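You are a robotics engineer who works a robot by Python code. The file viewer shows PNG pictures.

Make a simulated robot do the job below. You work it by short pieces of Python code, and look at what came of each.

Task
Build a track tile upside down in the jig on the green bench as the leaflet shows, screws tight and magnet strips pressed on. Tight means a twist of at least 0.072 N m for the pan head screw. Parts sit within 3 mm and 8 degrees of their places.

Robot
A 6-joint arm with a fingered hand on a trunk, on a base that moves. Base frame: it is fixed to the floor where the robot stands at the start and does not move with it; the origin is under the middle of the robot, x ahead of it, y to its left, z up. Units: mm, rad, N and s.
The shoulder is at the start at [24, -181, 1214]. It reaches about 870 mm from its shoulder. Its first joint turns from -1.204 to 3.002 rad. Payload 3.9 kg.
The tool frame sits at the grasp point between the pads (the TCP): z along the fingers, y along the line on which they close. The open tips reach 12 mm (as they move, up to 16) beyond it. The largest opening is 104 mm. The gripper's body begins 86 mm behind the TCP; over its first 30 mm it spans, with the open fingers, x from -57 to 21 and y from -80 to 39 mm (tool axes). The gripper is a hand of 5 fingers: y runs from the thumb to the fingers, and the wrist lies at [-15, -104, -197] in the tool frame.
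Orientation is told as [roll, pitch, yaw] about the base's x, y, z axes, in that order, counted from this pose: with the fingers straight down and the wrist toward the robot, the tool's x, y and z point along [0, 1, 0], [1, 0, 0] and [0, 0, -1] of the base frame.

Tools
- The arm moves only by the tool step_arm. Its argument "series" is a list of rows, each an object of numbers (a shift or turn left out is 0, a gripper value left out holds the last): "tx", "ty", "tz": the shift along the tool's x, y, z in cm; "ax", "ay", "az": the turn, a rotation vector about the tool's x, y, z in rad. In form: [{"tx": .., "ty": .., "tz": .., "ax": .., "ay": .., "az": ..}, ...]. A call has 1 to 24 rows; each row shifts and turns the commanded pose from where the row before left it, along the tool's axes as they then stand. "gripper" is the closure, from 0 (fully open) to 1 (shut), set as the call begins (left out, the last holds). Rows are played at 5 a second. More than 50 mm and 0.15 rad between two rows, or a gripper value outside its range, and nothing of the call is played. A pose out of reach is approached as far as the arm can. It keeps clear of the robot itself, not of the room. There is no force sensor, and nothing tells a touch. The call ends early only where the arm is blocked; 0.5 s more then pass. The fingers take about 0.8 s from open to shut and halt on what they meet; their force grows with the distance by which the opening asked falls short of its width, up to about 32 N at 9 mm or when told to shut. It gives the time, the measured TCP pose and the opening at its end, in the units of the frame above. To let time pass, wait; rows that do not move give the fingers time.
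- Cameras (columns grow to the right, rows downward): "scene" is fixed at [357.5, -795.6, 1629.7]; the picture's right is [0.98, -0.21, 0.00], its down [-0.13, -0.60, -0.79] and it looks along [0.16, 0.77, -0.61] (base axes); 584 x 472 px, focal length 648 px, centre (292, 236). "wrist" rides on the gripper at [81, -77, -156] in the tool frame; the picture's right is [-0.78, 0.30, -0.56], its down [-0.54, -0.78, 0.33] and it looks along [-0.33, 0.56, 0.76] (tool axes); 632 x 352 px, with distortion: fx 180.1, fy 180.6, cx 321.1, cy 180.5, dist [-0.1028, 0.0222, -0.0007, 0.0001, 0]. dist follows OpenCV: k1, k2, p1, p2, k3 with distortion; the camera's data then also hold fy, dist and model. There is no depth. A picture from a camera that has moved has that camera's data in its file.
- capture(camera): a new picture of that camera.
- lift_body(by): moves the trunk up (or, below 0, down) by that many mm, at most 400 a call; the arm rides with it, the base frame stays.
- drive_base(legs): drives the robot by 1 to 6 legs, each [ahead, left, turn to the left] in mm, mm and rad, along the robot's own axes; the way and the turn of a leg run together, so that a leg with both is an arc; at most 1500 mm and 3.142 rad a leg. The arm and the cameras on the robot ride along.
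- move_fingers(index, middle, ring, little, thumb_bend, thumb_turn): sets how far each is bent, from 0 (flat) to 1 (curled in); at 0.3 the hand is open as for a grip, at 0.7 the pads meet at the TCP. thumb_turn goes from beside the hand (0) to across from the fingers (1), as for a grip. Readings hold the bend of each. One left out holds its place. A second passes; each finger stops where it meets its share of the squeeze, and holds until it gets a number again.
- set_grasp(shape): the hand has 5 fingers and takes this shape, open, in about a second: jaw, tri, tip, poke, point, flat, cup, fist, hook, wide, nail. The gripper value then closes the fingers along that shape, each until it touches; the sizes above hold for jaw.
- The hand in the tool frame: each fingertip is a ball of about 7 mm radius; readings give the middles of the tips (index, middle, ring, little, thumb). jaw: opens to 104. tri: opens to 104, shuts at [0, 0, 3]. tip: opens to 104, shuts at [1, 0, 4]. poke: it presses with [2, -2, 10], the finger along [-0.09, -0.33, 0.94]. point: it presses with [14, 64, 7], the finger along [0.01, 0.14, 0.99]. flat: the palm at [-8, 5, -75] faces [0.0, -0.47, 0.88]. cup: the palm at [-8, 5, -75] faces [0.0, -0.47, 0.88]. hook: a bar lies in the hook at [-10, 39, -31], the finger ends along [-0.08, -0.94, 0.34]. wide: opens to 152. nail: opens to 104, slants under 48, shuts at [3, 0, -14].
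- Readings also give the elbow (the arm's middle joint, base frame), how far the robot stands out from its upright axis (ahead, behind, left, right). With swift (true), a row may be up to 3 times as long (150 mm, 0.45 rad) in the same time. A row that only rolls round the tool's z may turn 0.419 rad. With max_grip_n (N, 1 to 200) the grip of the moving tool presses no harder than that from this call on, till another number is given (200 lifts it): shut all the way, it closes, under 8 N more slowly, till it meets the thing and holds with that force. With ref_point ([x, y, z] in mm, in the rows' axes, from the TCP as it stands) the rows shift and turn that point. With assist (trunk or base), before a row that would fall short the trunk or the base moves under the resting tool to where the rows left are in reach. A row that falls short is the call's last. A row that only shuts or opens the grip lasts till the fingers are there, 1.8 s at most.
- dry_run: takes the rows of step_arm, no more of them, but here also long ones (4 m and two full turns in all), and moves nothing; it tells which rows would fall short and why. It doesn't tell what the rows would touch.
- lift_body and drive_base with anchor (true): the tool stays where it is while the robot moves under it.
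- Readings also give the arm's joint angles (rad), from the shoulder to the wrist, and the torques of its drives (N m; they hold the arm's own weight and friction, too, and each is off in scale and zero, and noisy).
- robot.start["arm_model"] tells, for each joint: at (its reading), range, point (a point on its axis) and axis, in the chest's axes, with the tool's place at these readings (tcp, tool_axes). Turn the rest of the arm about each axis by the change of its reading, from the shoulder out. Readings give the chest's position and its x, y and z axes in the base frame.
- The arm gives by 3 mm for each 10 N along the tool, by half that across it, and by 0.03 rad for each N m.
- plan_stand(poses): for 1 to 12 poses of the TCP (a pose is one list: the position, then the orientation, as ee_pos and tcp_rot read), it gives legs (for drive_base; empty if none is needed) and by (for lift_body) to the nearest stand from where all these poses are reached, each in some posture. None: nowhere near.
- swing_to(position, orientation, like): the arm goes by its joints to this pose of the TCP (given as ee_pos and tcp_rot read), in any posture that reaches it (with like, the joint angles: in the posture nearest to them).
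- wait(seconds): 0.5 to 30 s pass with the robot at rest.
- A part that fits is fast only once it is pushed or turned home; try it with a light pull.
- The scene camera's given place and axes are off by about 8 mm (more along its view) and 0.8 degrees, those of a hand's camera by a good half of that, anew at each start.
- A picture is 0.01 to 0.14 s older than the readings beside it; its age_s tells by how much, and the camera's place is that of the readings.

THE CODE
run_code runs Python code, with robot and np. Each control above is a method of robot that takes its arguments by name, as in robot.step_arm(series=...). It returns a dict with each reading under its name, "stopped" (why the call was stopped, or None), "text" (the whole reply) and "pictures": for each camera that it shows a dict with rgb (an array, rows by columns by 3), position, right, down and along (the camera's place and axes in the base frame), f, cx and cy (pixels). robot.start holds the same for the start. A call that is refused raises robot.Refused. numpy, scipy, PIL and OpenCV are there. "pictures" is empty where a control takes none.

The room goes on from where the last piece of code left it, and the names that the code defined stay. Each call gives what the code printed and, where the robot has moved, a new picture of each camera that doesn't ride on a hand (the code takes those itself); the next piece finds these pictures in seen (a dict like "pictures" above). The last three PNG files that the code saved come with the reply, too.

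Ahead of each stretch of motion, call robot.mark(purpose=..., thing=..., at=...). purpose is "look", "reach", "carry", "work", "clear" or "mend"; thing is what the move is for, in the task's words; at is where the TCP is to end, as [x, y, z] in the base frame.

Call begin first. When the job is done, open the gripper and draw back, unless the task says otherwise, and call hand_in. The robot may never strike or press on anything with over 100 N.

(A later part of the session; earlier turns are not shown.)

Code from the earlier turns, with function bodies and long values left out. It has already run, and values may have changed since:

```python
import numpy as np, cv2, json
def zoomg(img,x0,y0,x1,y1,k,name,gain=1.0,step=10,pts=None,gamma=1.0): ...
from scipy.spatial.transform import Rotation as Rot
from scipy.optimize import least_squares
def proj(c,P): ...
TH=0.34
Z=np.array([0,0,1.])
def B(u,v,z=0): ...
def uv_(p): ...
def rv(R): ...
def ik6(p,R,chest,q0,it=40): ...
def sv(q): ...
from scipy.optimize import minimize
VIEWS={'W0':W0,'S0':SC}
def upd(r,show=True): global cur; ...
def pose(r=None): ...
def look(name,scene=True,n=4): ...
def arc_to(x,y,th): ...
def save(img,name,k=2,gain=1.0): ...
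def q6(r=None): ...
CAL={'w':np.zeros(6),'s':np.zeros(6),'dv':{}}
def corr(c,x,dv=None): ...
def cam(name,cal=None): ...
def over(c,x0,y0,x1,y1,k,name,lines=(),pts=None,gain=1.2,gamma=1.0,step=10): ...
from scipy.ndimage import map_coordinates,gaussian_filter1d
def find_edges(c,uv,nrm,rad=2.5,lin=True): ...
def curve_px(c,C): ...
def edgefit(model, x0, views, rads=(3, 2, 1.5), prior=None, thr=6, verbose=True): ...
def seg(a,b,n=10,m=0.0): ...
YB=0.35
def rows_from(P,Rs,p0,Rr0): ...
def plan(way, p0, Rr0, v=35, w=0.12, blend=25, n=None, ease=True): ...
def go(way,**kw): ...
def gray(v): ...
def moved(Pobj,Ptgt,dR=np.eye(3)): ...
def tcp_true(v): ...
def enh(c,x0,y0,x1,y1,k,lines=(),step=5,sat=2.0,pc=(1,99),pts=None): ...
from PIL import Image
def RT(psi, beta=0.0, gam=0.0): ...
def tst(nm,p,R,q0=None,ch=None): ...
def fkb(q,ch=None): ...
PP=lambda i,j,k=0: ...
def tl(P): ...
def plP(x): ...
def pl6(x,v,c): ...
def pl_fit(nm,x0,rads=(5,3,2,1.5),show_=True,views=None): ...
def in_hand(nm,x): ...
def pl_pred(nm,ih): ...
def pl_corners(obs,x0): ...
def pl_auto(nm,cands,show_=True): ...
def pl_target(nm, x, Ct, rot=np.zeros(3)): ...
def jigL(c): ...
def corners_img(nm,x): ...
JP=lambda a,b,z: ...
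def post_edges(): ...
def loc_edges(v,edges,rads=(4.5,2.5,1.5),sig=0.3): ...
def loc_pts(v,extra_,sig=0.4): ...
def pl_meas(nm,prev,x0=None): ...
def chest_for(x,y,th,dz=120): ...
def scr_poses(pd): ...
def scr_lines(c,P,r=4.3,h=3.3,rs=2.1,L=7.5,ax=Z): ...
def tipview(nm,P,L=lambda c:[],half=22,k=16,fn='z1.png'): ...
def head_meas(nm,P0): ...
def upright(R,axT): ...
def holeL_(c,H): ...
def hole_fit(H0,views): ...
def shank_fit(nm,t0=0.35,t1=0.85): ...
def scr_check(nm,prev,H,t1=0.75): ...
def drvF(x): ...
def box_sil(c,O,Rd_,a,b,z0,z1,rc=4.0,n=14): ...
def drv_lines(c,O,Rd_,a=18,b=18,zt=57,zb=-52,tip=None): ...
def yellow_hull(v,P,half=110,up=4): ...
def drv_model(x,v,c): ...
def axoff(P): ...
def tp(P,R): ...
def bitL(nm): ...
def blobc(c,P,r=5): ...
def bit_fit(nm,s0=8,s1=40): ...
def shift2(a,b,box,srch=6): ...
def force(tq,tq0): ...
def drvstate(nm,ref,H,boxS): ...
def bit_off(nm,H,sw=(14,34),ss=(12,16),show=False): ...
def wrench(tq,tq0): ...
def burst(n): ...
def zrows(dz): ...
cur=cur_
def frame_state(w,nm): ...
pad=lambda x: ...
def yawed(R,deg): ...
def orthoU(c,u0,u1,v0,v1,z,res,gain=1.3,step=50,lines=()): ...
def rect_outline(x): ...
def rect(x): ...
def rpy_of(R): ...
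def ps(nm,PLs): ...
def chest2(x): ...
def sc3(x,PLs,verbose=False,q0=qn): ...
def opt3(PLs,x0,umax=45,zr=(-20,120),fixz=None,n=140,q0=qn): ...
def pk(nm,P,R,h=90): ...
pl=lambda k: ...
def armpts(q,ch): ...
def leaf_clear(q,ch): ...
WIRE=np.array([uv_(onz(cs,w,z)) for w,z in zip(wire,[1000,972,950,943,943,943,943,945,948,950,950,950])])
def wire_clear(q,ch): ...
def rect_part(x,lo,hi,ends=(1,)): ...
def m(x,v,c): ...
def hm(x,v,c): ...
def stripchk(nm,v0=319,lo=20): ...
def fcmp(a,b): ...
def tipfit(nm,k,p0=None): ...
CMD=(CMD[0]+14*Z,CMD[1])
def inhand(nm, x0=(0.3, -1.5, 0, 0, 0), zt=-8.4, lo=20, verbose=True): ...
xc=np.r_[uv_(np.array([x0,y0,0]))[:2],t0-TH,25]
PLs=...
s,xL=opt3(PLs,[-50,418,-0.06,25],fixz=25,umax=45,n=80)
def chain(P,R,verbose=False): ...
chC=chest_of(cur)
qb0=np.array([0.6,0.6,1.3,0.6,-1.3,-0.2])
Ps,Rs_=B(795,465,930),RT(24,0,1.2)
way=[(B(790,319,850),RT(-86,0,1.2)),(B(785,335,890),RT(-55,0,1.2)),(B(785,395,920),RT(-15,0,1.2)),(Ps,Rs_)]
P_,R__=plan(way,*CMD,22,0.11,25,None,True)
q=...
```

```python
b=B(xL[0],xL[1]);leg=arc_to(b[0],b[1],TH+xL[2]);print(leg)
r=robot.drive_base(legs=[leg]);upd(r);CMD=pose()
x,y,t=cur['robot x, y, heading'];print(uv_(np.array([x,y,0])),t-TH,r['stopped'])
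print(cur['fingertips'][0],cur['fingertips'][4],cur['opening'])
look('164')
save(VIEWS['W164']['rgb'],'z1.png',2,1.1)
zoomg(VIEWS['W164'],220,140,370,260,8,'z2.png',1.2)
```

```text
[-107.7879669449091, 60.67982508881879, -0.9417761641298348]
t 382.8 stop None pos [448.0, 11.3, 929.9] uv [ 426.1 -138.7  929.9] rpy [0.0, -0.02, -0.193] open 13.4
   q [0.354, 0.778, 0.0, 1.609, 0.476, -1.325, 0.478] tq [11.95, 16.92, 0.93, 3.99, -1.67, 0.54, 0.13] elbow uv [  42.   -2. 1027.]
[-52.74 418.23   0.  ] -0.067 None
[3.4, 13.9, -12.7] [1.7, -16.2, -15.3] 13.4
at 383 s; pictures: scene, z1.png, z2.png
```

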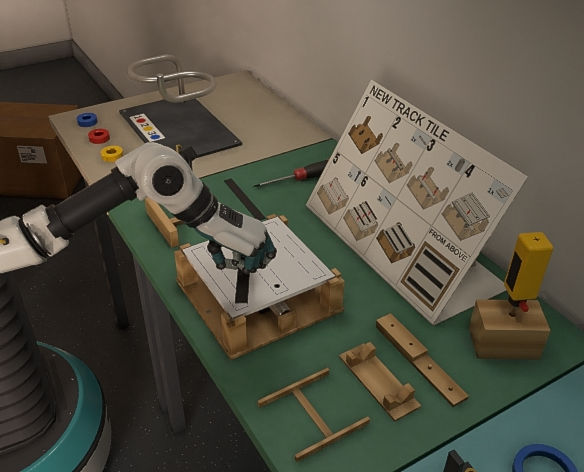

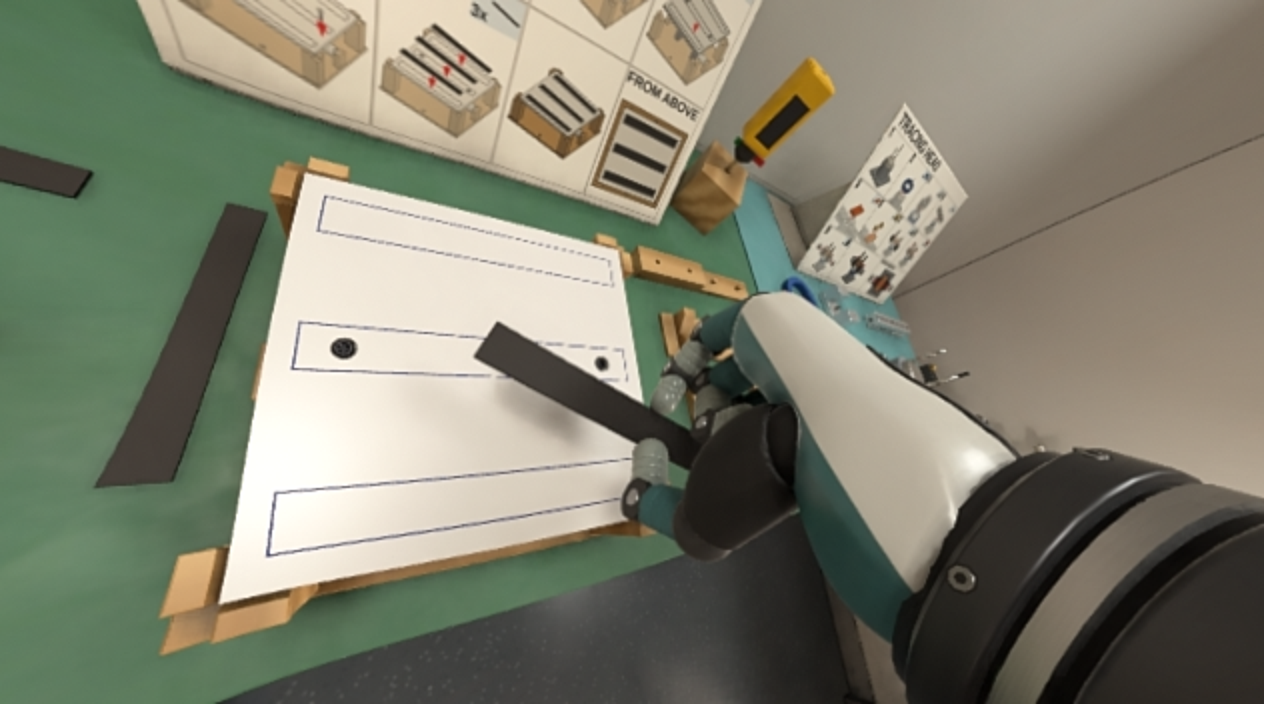

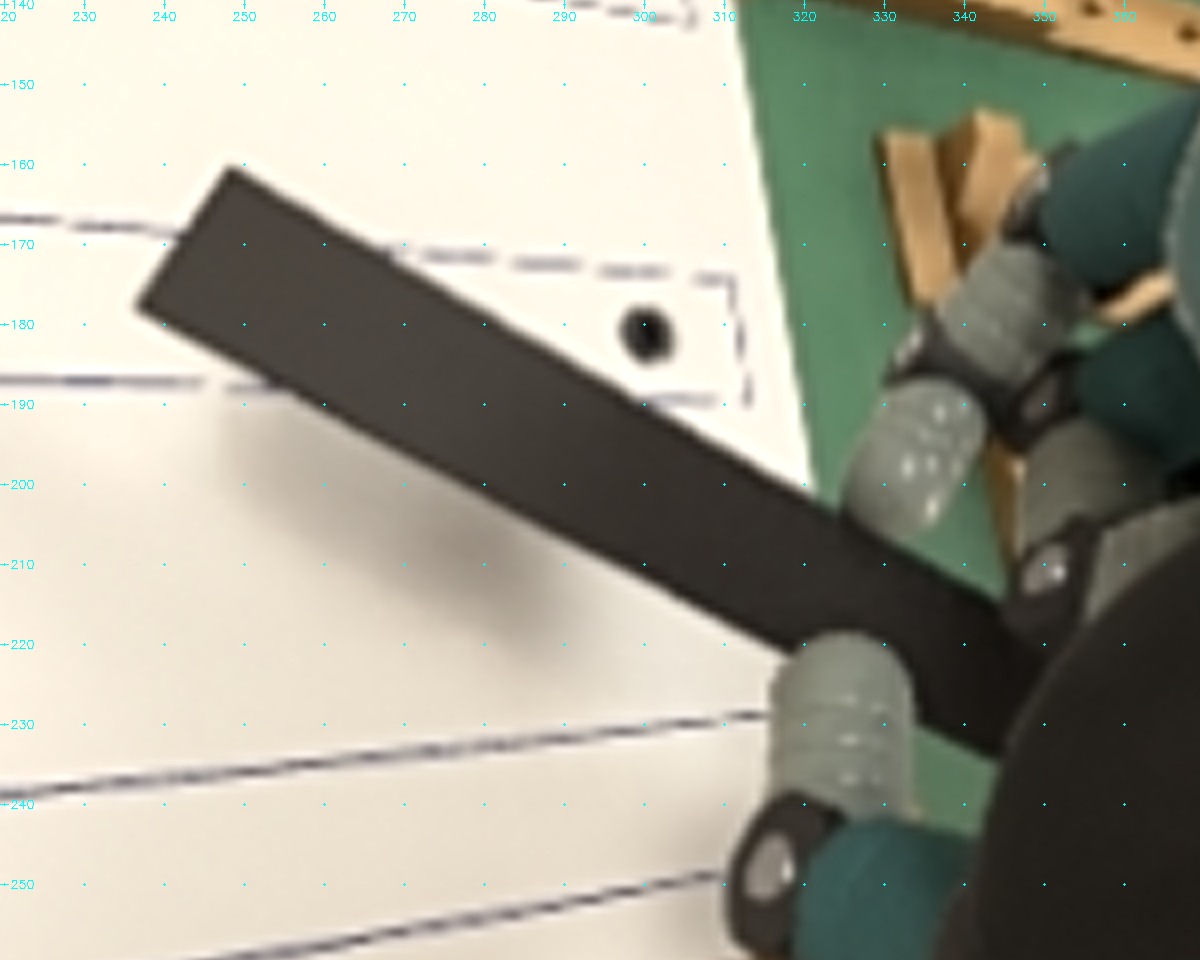

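```python
ZP=881.2
def outl(x,k,n=(26,5),m=(0.02,0.2)):
    # x: a,b,yaw,spacing,hl,hw ; k=-1,0,1
    c,s=np.cos(np.radians(x[2])),np.sin(np.radians(x[2]))
    P=[JP(x[0]+c*(k*x[3]+i*x[5])-s*j*x[4],x[1]+s*(k*x[3]+i*x[5])+c*j*x[4],ZP) for i,j in((-1,-1),(-1,1),(1,1),(1,-1))]
    return [seg(P[t],P[(t+1)%4],n[t%2],m[t%2]) for t in range(4)]
def find_lines(c,C,rad):
    uv,n=curve_px(c,C);g=gray(c);t=np.arange(-rad-2,rad+2.01,0.1)
    prof=map_coordinates(g,[uv[:,1,None]+n[:,1,None]*t,uv[:,0,None]+n[:,0,None]*t],order=3,mode='nearest')
    sc=np.minimum(prof[:,:-40],prof[:,40:])-prof[:,20:-20];sc2_=(prof[:,:-40]+prof[:,40:])/2-prof[:,20:-20]
    j=sc2_.argmax(1);i=np.arange(len(uv));bg=np.minimum(prof[:,:-40],prof[:,40:])[i,j]
    H,W=g.shape;ok=(sc[i,j]>8)&(bg>0.55*np.percentile(prof,75))&(bg>90)&(j>0)&(j<sc.shape[1]-1)&(uv[:,0]>3)&(uv[:,0]<W-4)&(uv[:,1]>3)&(uv[:,1]<H-4)
    return uv+n*t[20:-20][j][:,None],n,ok
OX=np.array([-0.4,0,0,75.5,89.5,11.5])
def loc_plate(v,ks=(-1,0,1),rads=(4,2,1.2),verbose=True,prior=(2.0,0.004)):
    x=np.zeros(6);Ls=[C for k in ks for C in outl(OX,k)]
    for rad in rads:
        c=corr(VIEWS[v],CAL['w'],x);D=[(C,*find_lines(c,C,rad)) for C in Ls]
        def f(x):
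            c=corr(VIEWS[v],CAL['w'],x)
            return np.concatenate([((proj(c,C)-e)*n).sum(1)[ok]/0.25 for C,e,n,ok in D]+[x/np.r_[[prior[0]]*3,[prior[1]]*3]])
        s=least_squares(f,x,loss='soft_l1',x_scale=[1,1,1,.002,.002,.002]);x=s.x
    CAL['dv'][v]=x;c=cam(v)
    if verbose: print(v,'dv',uv_(x[:3]),x[3:]*1e3,['%.2f(%d)'%(np.median(((proj(c,C)-e)*n).sum(1)[ok]) if ok.any() else np.nan,ok.sum()) for C,e,n,ok in D])
def fit_outl(views,x):
    for rad in(2,1.2):
        D=[(v,k,t,*find_lines(cam(v),C,rad)) for v in views for k in(-1,0,1) for t,C in enumerate(outl(x,k))];cs_={v:cam(v) for v in views}
        def f(x):
            M={k:outl(x,k) for k in(-1,0,1)}
            return np.concatenate([((proj(cs_[v],M[k][t])-e)*n).sum(1)[ok]/0.25 for v,k,t,e,n,ok in D])
        x=least_squares(f,x,loss='soft_l1').x
    return x
OX=fit_outl(['W120','W129','W134','W137','W110','S143'],OX);print(OX.round(2))
loc_plate('W164')
cw=cam('W164')
over(cw,100,80,340,300,6,'z1.png',[proj(cw,C) for k in(-1,0,1) for C in outl(OX,k,m=(0,0))],gain=1.0,step=20)
a=enh(cw,158,160,186,188,24,sat=1.0,pc=(0,45));Image.fromarray(a).save('z2.png')
zoomg(VIEWS['S164'],205,235,290,320,11,'z3.png',1.3)
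```

```text
[-0.69 -0.1   0.05 75.61 89.42 11.51]
W164 dv [-0.31  0.86 -0.45] [ 0.93 -1.55 -0.8 ] ['-0.01(23)', '0.09(5)', '-0.09(25)', 'nan(0)', '-0.10(15)', '-0.11(5)', '0.01(19)', '-0.10(5)', '-0.00(26)', '-0.11(5)', '0.00(26)', '-0.26(4)']
at 383 s; pictures: z1.png, z2.png, z3.png
```

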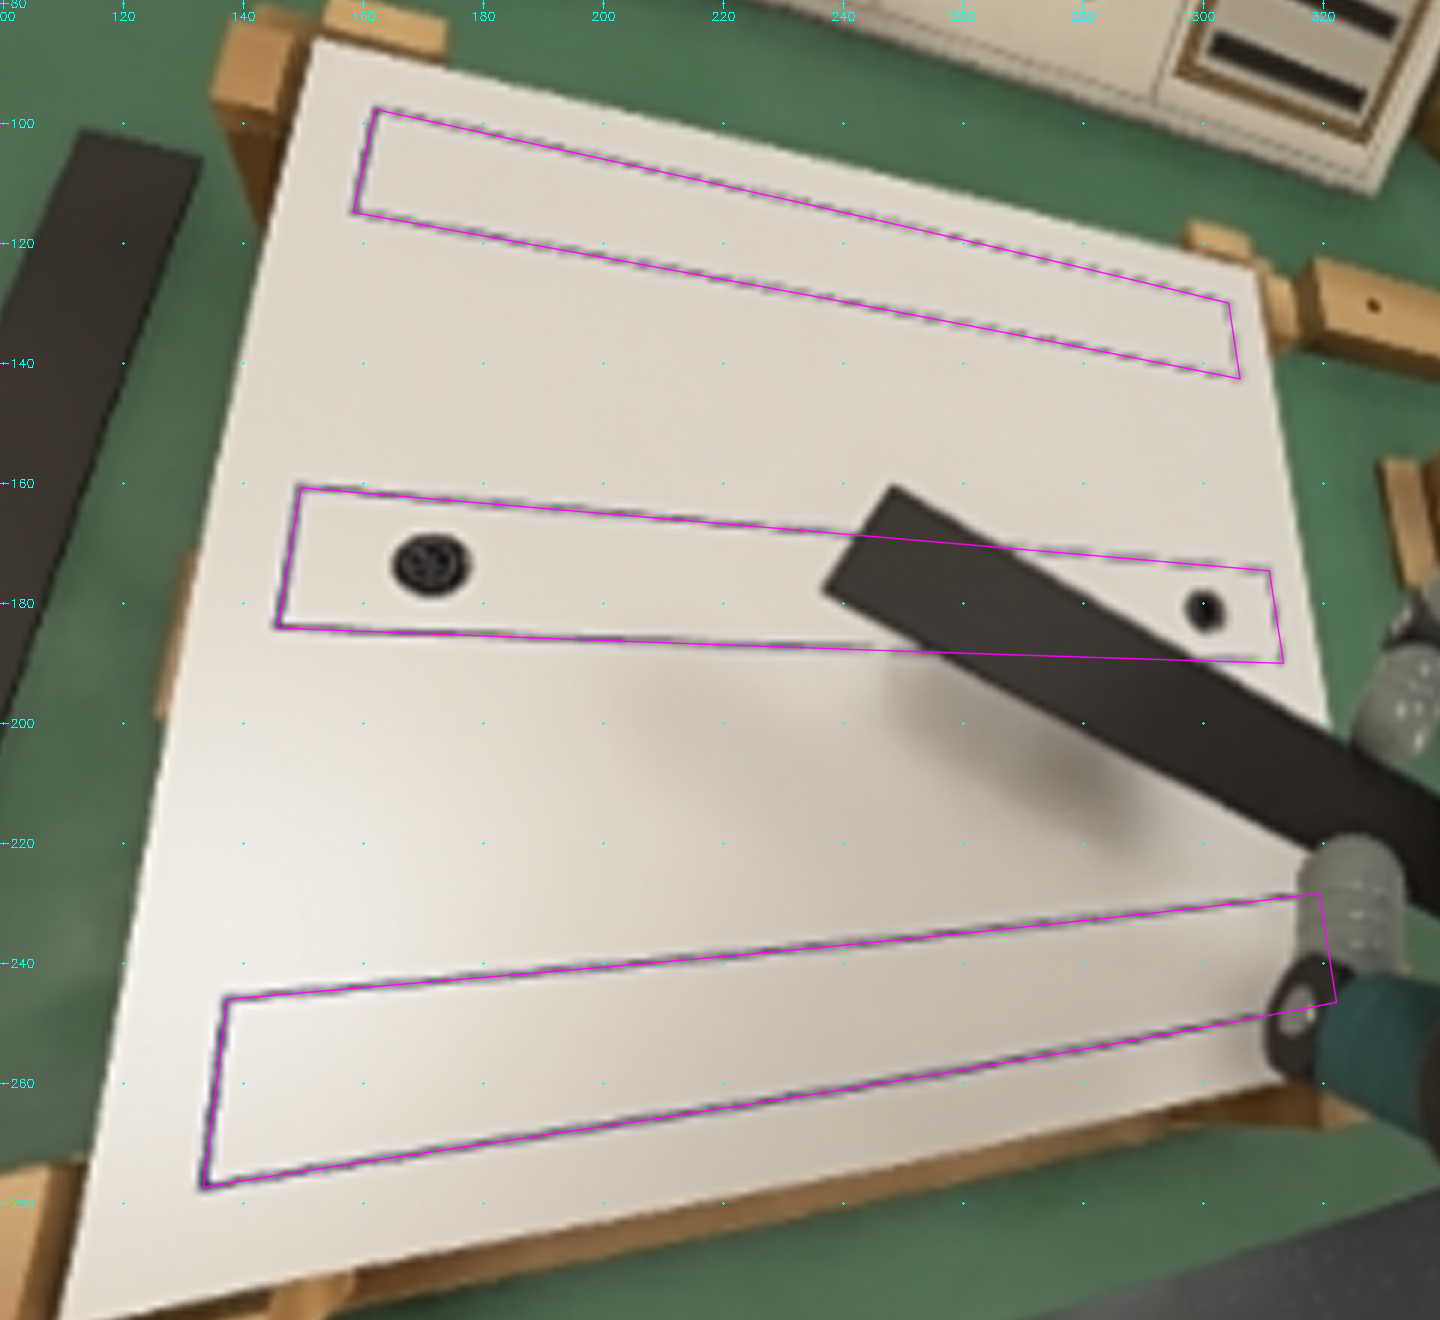

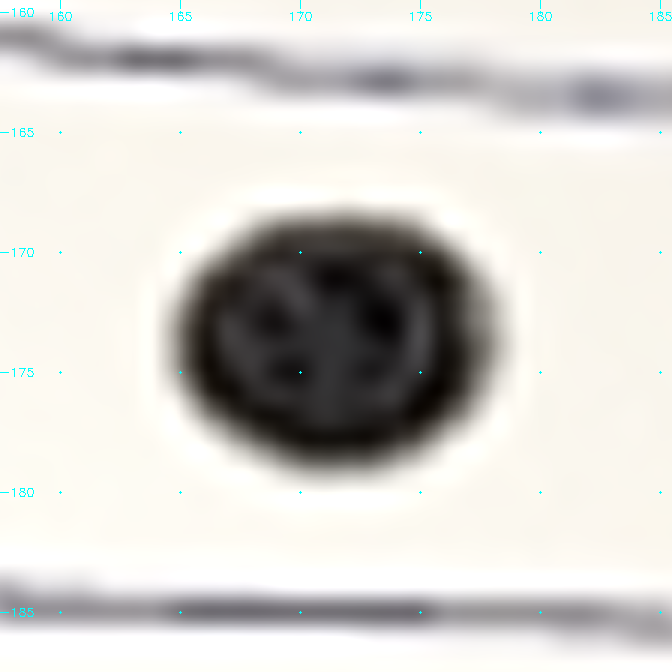

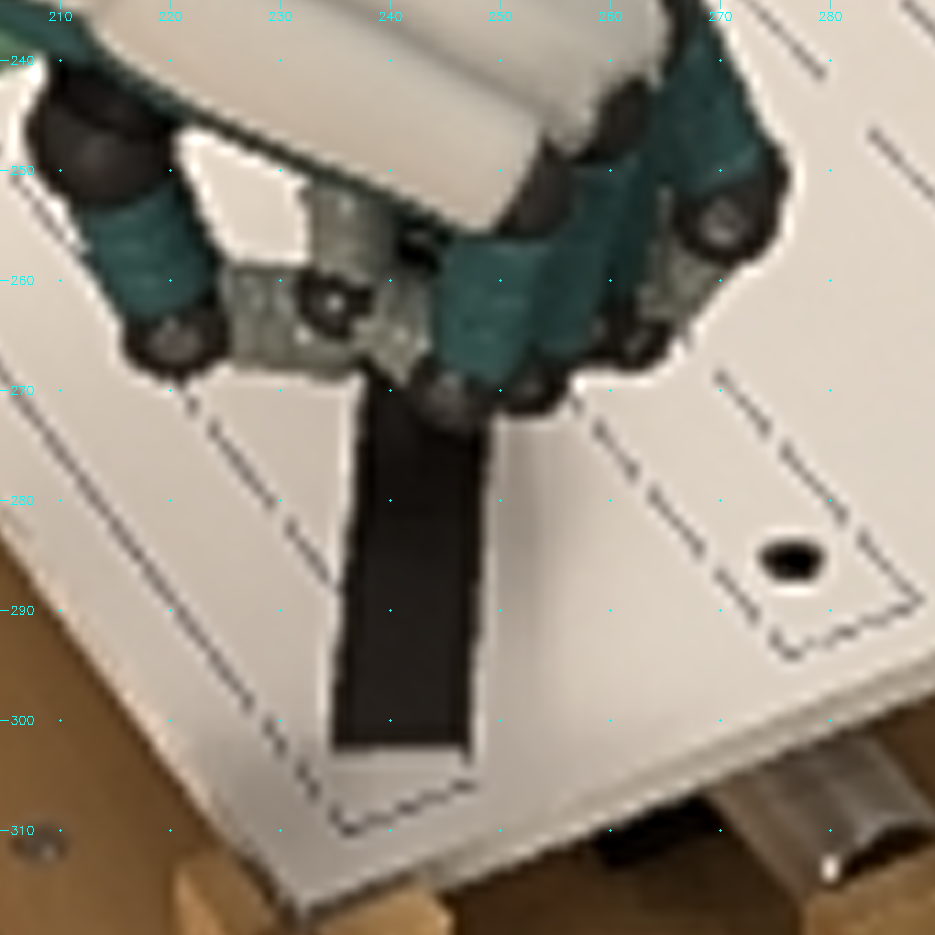

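```python
def box_edges(c,o,Rs,hl,hw,t,rng_=(-0.95,0.95),ends=(1,-1),n=24):
    # o: centre of the underside; Rs columns: long axis, cross axis, up
    a,b,up=Rs.T;w=c['position']-o;L=[]
    for s in(-1,1):
        zz=0 if (w@b)*s>hw else t
        L.append(seg(o+rng_[0]*hl*a+s*hw*b+zz*up,o+rng_[1]*hl*a+s*hw*b+zz*up,n))
    for e in ends:
        zz=0 if (w@a)*e>hl else t
        L.append(seg(o+e*hl*a-hw*b+zz*up,o+e*hl*a+hw*b+zz*up,7,0.2))
    return L
def RS(yaw,pitch=0,roll=0): return Rot.from_euler('z',TH+np.radians(yaw)).as_matrix()@Rot.from_euler('yx',[pitch,roll],degrees=True).as_matrix()
vs=['W164','W134','W129','W120','W137','W100']
xa=edgefit(lambda x,v,c:box_edges(c,B(x[0],x[1],x[2]),RS(x[3]),x[4],x[5],x[6]),[519.6,73,800.7,-2.7,88,9.8,1.6],vs,rads=(2,1.5,1.2),thr=3);print(xa.round(2))
vs=['S143','S164','W134','W129','W120','W137']
xb=edgefit(lambda x,v,c:box_edges(c,B(x[0],x[1],x[2]),RS(x[3]),x[4],x[5],x[6]),[600.1,213.3,800.7,88.4,88,9.8,1.6],vs,rads=(2,1.5,1.2),thr=3);print(xb.round(2))
```

```text
W164 ['-0.00(24)', '-0.01(24)', '-0.11(7)', '0.20(7)']
W134 ['0.10(24)', '0.10(24)', '0.09(7)', '-0.10(7)']
W129 ['0.10(24)', '0.10(24)', '-0.01(7)', '0.00(7)']
W120 ['-0.00(23)', '0.09(24)', '-0.01(7)', '0.10(7)']
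W137 ['-0.10(23)', '-0.10(24)', '-0.01(7)', '-0.10(7)']
W100 ['-0.10(24)', '-0.10(24)', '0.09(7)', '0.00(7)']
[519.25  72.98 800.37  -2.8   87.8    9.86   2.82]
S143 ['0.00(24)', '-0.10(24)', '-0.00(7)', '-0.02(5)']
S164 ['0.00(24)', '-0.11(22)', '-0.00(7)', '0.03(6)']
W134 ['-0.00(24)', '-0.10(24)', '0.10(7)', '-0.08(7)']
W129 ['0.00(24)', '-0.00(24)', '0.00(7)', '-0.08(7)']
W120 ['0.00(24)', '0.10(24)', '-0.30(7)', '0.01(7)']
W137 ['0.00(24)', '0.10(24)', '0.10(7)', '0.21(7)']
[600.08 213.24 800.99  88.38  88.03  10.17   1.  ]
at 383 s; pictures: none, as the robot has not moved
```

```python
HLs,HWs,THs=87.8,9.95,2.0
def held(nm,S0,wr=(0.2,0.95),sr=(-0.95,-0.5),rads=(4,2,1.2),useS=True,pri=(3,3,1.5,0.15,0.15,0.03),verbose=True):
    # S0: (o,Rs) in the tool frame
    p,R=tcp_true('W'+nm)
    def P(x): return p+R@(S0[0]+x[:3]),R@Rot.from_rotvec(x[[5,4,3]]).as_matrix()@S0[1]
    def m(x,v,c):
        o,Rs=P(x);return box_edges(c,o,Rs,HLs,HWs,THs,wr,(1,)) if v[0]=='W' else box_edges(c,o,Rs,HLs,HWs,THs,sr,(-1,),14)
    x=edgefit(m,np.zeros(6),['W'+nm]+(['S'+nm] if useS else []),rads=rads,thr=4,prior=np.array(pri)/1.0,verbose=verbose)
    o,Rs=P(x);St=(R.T@(o-p),R.T@Rs)
    e=Rot.from_matrix(Rot.from_euler('z',-TH).as_matrix()@Rs).as_euler('ZYX',degrees=True)
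    if verbose: print('tool',St[0].round(2),'world',uv_(o).round(2),'yaw,pitch,roll',e.round(2))
    return o,Rs,St
def showheld(nm,o,Rs,k=None):
    out=[]
    for c,P in((cam('W'+nm),o+Rs[:,0]*48),(cam('S'+nm),o-Rs[:,0]*55)):
        m=proj(c,P)[0].astype(int);h=(65,45,7) if c['rgb'].shape[1]>600 else (39,35,9)
        L=[proj(c,C) for C in box_edges(c,o,Rs,HLs,HWs,THs,(-1,1))]
        out.append(over(c,m[0]-h[0],m[1]-h[1],m[0]+h[0],m[1]+h[1],h[2],None,L,gain=1.1))
    Image.fromarray(np.concatenate(out,1)).save('z1.png')
S0=(np.array([0.3,-1.8,-7.3]),np.diag([1.,-1,-1]))
o,Rs,St=held('164',S0,rads=(5,3,2,1.2));showheld('164',o,Rs)
```

```text
W164 ['-0.00(24)', '0.01(24)', '-0.00(7)']
S164 ['0.10(14)', '-0.20(14)', '-0.11(7)']
tool [ 0.41 -0.79 -5.4 ] world [ 425.77 -138.82  935.04] yaw,pitch,roll [59.8  5.4 -0.8]
at 383 s; pictures: z1.png
```

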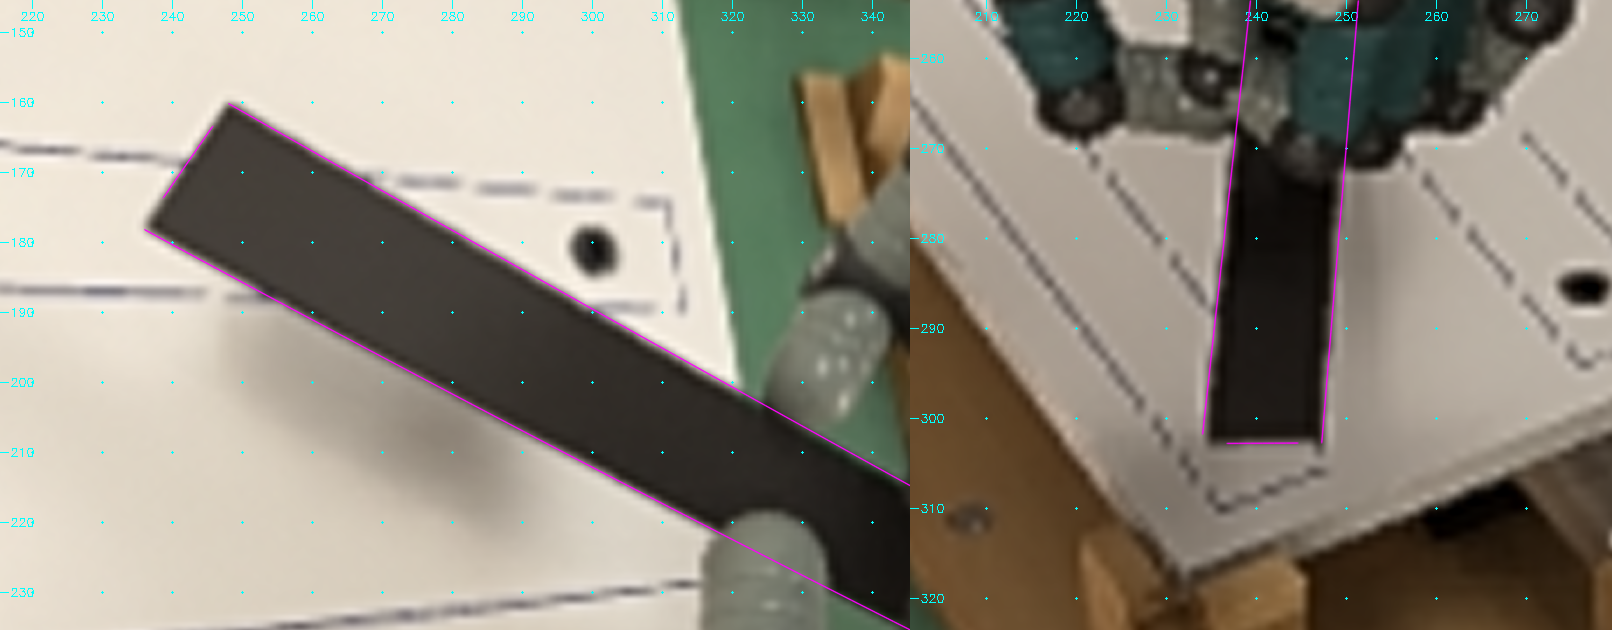

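```python
def target(k):
    P=np.mean([C[0] for C in outl(OX,k,m=(0,0))],0);return P,RS(90+np.degrees(YB-TH)+OX[2])
Tf,RTg=target(-1);print(uv_(Tf))
def dR_to(Rs,Rt,keep_roll=True):
    # turn that lays the strip's long axis on the target's, without rolling it
    a,b=Rs[:,0],Rt[:,0]
    yaw=np.arctan2(np.cross(a,b)[2],a[:2]@b[:2]);R1=Rot.from_rotvec(Z*yaw).as_matrix();a1=R1@a;w=np.cross(a1,b)
    return Rot.from_rotvec(w/max(np.linalg.norm(w),1e-9)*np.arcsin(np.linalg.norm(w))).as_matrix()@R1
dR=dR_to(Rs,RTg)
w1=moved(o,Tf+22*Z,dR);w2=moved(o,Tf+7*Z,dR)
q=tst('hover',*w2)
robot.mark(purpose='carry',thing='magnet strip to the front outline',at=list(w2[0]-7*Z))
go([w1,w2],v=12,w=0.09,blend=10)
look('165');loc_plate('W165')
o,Rs,St=held('165',St,rads=(3,2,1.2));showheld('165',o,Rs);print('off',uv_(o-Tf),cur['opening'])
save(VIEWS['W165']['rgb'],'z2.png',2,1.0)
```

```text
[404.41 -78.42 881.2 ]
hover [405. -78. 883.] q [ 0.17  0.91  1.65  1.01 -1.09  0.02] e0.0 sv64 elbow [  -6.  -27. 1044.] wrist [ 297. -112. 1076.] cam [ 324.  -12. 1045.]
t 385.1 stop None pos [407.3, 61.4, 884.4] uv [404.5 -77.9 884.4] rpy [0.091, -0.016, 0.343] open 13.4
   q [0.166, 0.909, 0.0, 1.672, 0.993, -1.101, 0.033] tq [10.27, 18.52, 0.79, 3.36, -1.23, 0.66, 0.15] elbow uv [  -6.  -26. 1045.]
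   err uvz [-0.2 -0.3  1.3] rot mrad [-3.3  3.3 -0.1]
W165 dv [-1.16 -0.46  0.55] [-1.54  1.5  -0.93] ['-0.43(2)', 'nan(0)', 'nan(0)', 'nan(0)', '-0.00(14)', '0.01(5)', '0.00(15)', 'nan(0)', '0.07(19)', '0.01(5)', '0.03(15)', 'nan(0)']
W165 ['-0.00(24)', '0.08(24)', '-0.01(7)']
S165 ['0.05(14)', '-0.22(14)', '-0.03(7)']
tool [ 0.93 -1.95 -7.5 ] world [401.85 -78.53 892.51] yaw,pitch,roll [92.35 -1.6   1.21]
off [-2.56 -0.11 11.31] 13.4
at 385 s; pictures: scene, z1.png, z2.png
```

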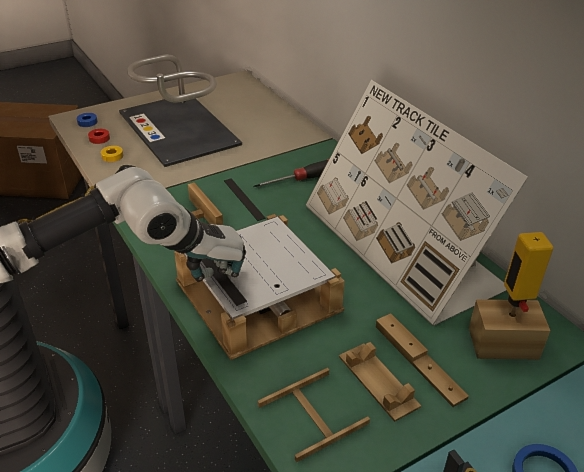

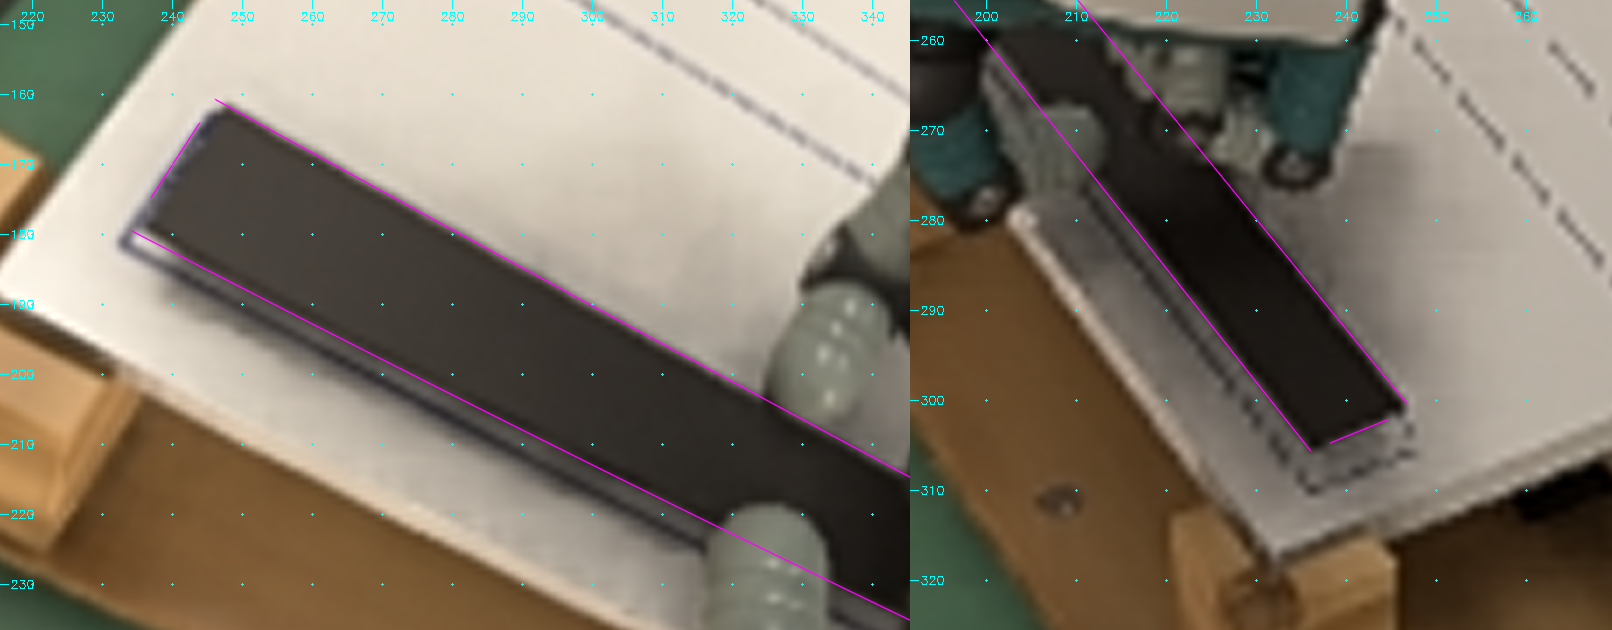

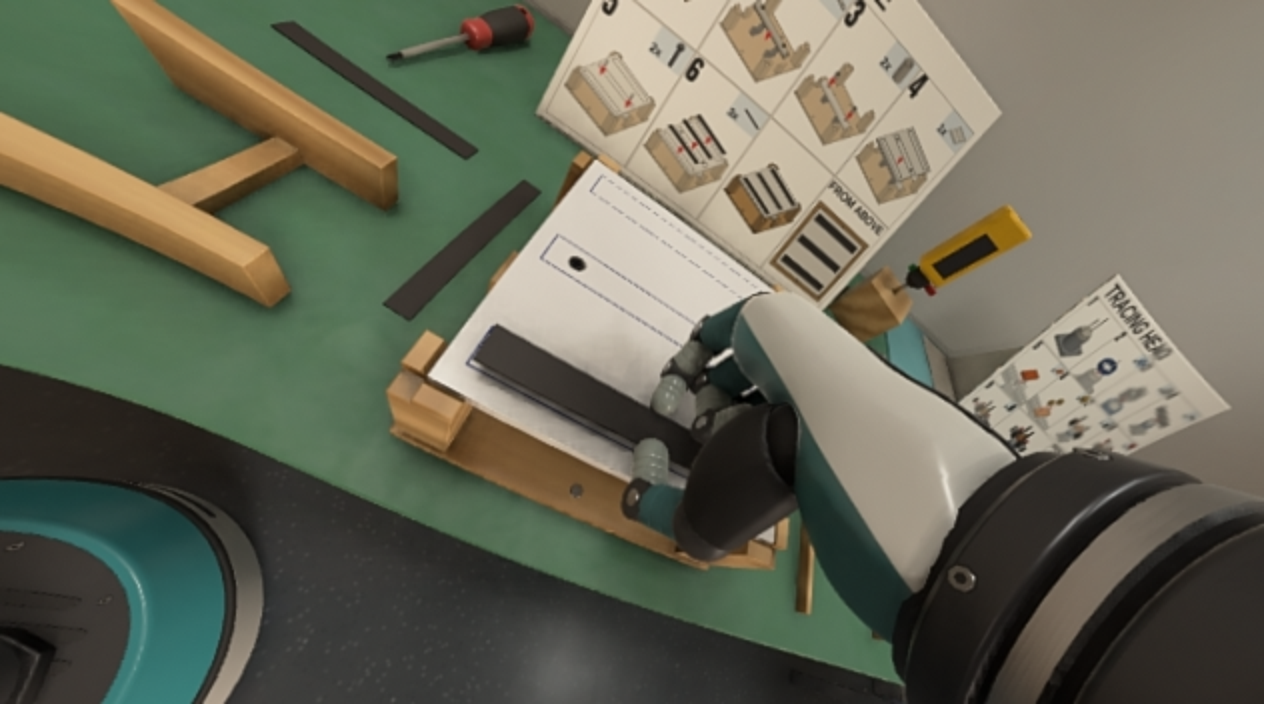

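```python
def darkview(v,lo=None):
    c=VIEWS[v];a=np.asarray(c['rgb'],np.float32);g=a.mean(2)+1.5*np.clip(a[...,2]-a[...,0],0,255)
    VIEWS[v+'d']=dict(c);VIEWS[v+'d']['rgb']=np.repeat(np.clip(g,0,lo)[...,None],3,2)
    if v in CAL['dv']: CAL['dv'][v+'d']=CAL['dv'][v]
cw=cam('W165');a=np.asarray(cw['rgb'],float)
t=np.linspace(-6,6,25);pp=np.array([241.3,170.2])+t[:,None]*np.array([0.83,0.55]);print(np.c_[t,np.array([map_coordinates(a[...,k],[pp[:,1],pp[:,0]],order=3) for k in range(3)]).T].round(1))
p,R=tcp_true('W165')
def held2(nm,S0,corners,pri=(3,3,0.7,0.15,0.15,0.03),sr=(-0.95,-0.35),wr=(0.2,0.9)):
    p,R=tcp_true('W'+nm);x=np.zeros(6);cw,cs=cam('W'+nm),cam('S'+nm)
    def P(x): return p+R@(S0[0]+x[:3]),R@Rot.from_rotvec(x[[5,4,3]]).as_matrix()@S0[1]
    def m(x):
        o,Rs=P(x);return [(cw,C) for C in box_edges(cw,o,Rs,HLs,HWs,THs,wr,())]+[(cs,C) for C in box_edges(cs,o,Rs,HLs,HWs,THs,sr,(-1,),14)]
    for rad in(1.5,1.0):
        D=[]
        for c,C in m(x):
            uv,n=curve_px(c,C);e,s=find_edges(c,uv,n,rad);D.append((e,n,s>4))
        def f(x):
            o,Rs=P(x);r=[((proj(c,C)-e)*n).sum(1)[ok]/0.3 for (c,C),(e,n,ok) in zip(m(x),D)]
            E=box_edges(cw,o,Rs,HLs,HWs,THs,wr,(1,))[2];uv,n=curve_px(cw,E)
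            r.append(np.array([(uv[3]-corners)@n[3]])/0.08)
            return np.concatenate(r+[x/np.array(pri)])
        x=least_squares(f,x,loss='soft_l1',x_scale='jac').x
    o,Rs=P(x);St=(R.T@(o-p),R.T@Rs);e=Rot.from_matrix(Rot.from_euler('z',-TH).as_matrix()@Rs).as_euler('ZYX',degrees=True)
    print('tool',St[0].round(2),'world',uv_(o).round(2),'ypr',e.round(2),[np.median(((proj(c,C)-e_)*n).sum(1)[ok]).round(2) for (c,C),(e_,n,ok) in zip(m(x),D)])
    return o,Rs,St
o,Rs,St=held2('165',(np.array([0.4,-1.5,-7.0]),St[1]),np.array([241.5,170.4]));showheld('165',o,Rs);print('off',uv_(o-Tf))
```

```text
[[ -6.  207.1 198.5 185.1]
 [ -5.5 205.9 197.4 183.8]
 [ -5.  204.3 195.8 182.2]
 [ -4.5 202.5 193.9 180.3]
 [ -4.  201.1 192.5 179. ]
 [ -3.5 200.2 192.3 179.3]
 [ -3.  200.6 193.4 181.8]
 [ -2.5 201.2 194.8 185.5]
 [ -2.  193.7 187.9 182.4]
 [ -1.5 169.  164.1 163. ]
 [ -1.  134.1 130.4 133. ]
 [ -0.5 102.9 100.1 104.6]
 [  0.   78.3  75.6  80.1]
 [  0.5  63.8  60.6  63.3]
 [  1.   61.5  57.4  57.6]
 [  1.5  64.6  59.7  57.6]
 [  2.   66.8  61.5  57.6]
 [  2.5  67.6  61.9  57. ]
 [  3.   67.6  61.6  56.2]
 [  3.5  67.5  61.5  55.9]
 [  4.   67.7  61.7  56.2]
 [  4.5  68.   62.   56.6]
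 [  5.   68.2  62.2  57. ]
 [  5.5  68.4  62.4  57.2]
 [  6.   68.5  62.6  57.1]]
tool [-0.19 -2.17 -8.19] world [401.63 -79.7  893.1 ] ypr [92.14 -1.08  1.39] [np.float64(0.01), np.float64(0.06), np.float64(0.04), np.float64(-0.16), np.float64(-0.06)]
off [-2.78 -1.29 11.9 ]
at 385 s; pictures: z1.png
```

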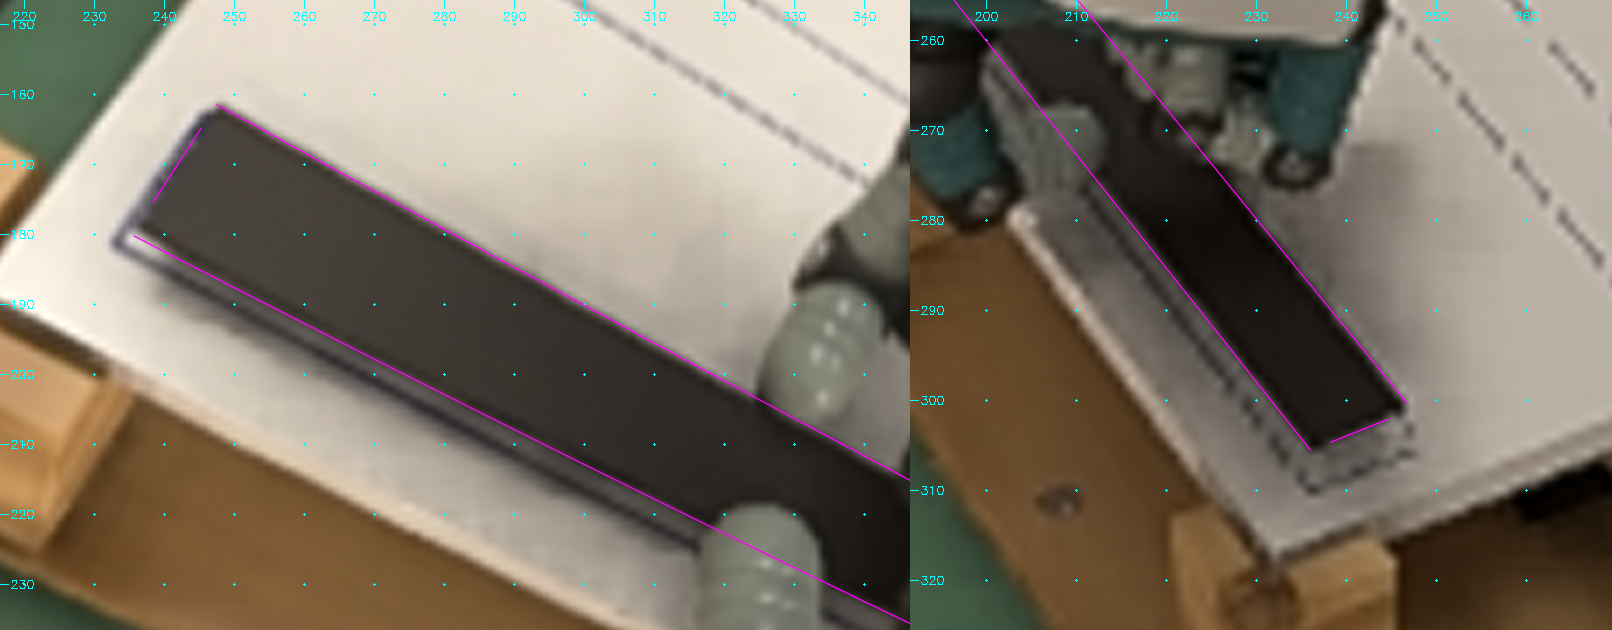

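```python
dR=Rot.from_rotvec(0.8*rv(dR_to(Rs,RTg))).as_matrix()
go([moved(o,o+B(2.1,0.5,-8.0),dR)],n=4)
look('166');loc_plate('W166',ks=(0,1))
o,Rs,St=held('166',St,sr=(-0.95,-0.35),rads=(1.5,1.0),pri=(3,3,1.0,0.1,0.1,0.02));showheld('166',o,Rs);print('off',uv_(o-Tf),cur['opening'])
```

```text
t 386.0 stop None pos [409.3, 62.0, 874.9] uv [406.5 -78.  874.9] rpy [0.082, -0.018, 0.327] open 13.4
   q [0.168, 0.876, 0.0, 1.662, 0.944, -1.096, 0.038] tq [9.67, 17.95, 1.05, 3.67, -1.2, 0.76, 0.1] elbow uv [  -3.  -22. 1034.]
   err uvz [-0.3 -0.6 -0.2] rot mrad [2.8 1.8 5. ]
W166 dv [ 0.28  0.62 -0.25] [-1.08  1.12  1.46] ['0.00(15)', '-0.01(5)', '-0.00(15)', 'nan(0)', '0.00(19)', '0.01(5)', '0.05(16)', 'nan(0)']
W166 ['0.01(24)', '-0.00(24)', '0.03(7)']
S166 ['-0.00(14)', '-0.20(14)', '-0.01(7)']
tool [-0.23 -1.87 -8.16] world [404.56 -79.02 883.35] yaw,pitch,roll [90.91  0.17  2.15]
off [ 0.15 -0.6   2.15] 13.4
at 386 s; pictures: scene, z1.png
```

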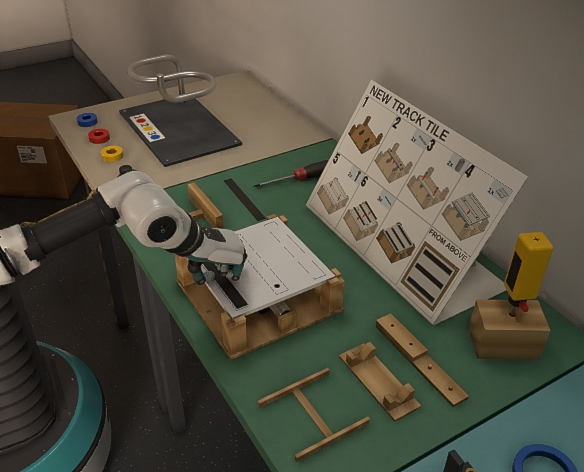

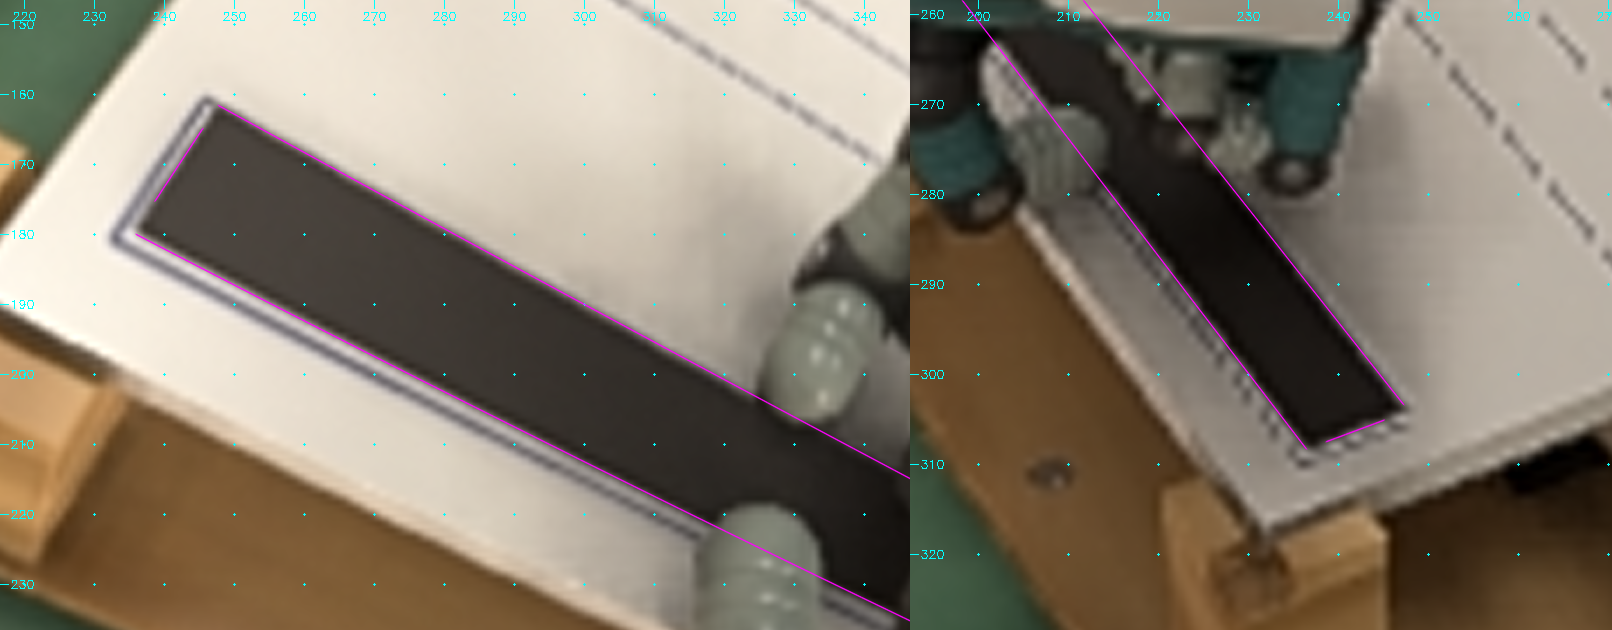

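```python
tqh=cur['joint torques']
go([(CMD[0]+B(0,0.3,-2.8),CMD[1])],n=2)
look('167');loc_plate('W167',ks=(0,1))
o,Rs,St=held('167',St,sr=(-0.95,-0.35),rads=(1.2,1.0),pri=(3,3,1.0,0.1,0.1,0.02));showheld('167',o,Rs);print('off',uv_(o-Tf),cur['opening'],force(cur['joint torques'],tqh)[0])
```

```text
t 386.7 stop None pos [408.9, 62.2, 873.1] uv [406.2 -77.7 873.1] rpy [0.082, -0.018, 0.327] open 13.5
   q [0.168, 0.873, 0.0, 1.662, 0.937, -1.096, 0.038] tq [9.27, 15.42, 0.84, 3.53, -0.28, 0.64, 0.18] elbow uv [  -4.  -18. 1034.]
   err uvz [-0.6 -0.6  0.8] rot mrad [2.8 1.8 5. ]
W167 dv [-0.85  1.16 -0.35] [-1.54 -0.46  0.76] ['0.01(15)', '-0.01(5)', '-0.02(15)', 'nan(0)', '-0.02(19)', '0.01(5)', '-0.03(16)', 'nan(0)']
W167 ['0.00(24)', '-0.00(24)', '0.02(7)']
S167 ['-0.15(14)', '-0.20(14)', '0.02(7)']
tool [-0.42 -1.54 -8.67] world [404.17 -78.88 883.36] yaw,pitch,roll [91.11 -0.23  0.97]
off [-0.24 -0.47  2.16] 13.5 [-3.94 -2.49  4.29]
at 387 s; pictures: scene, z1.png
```

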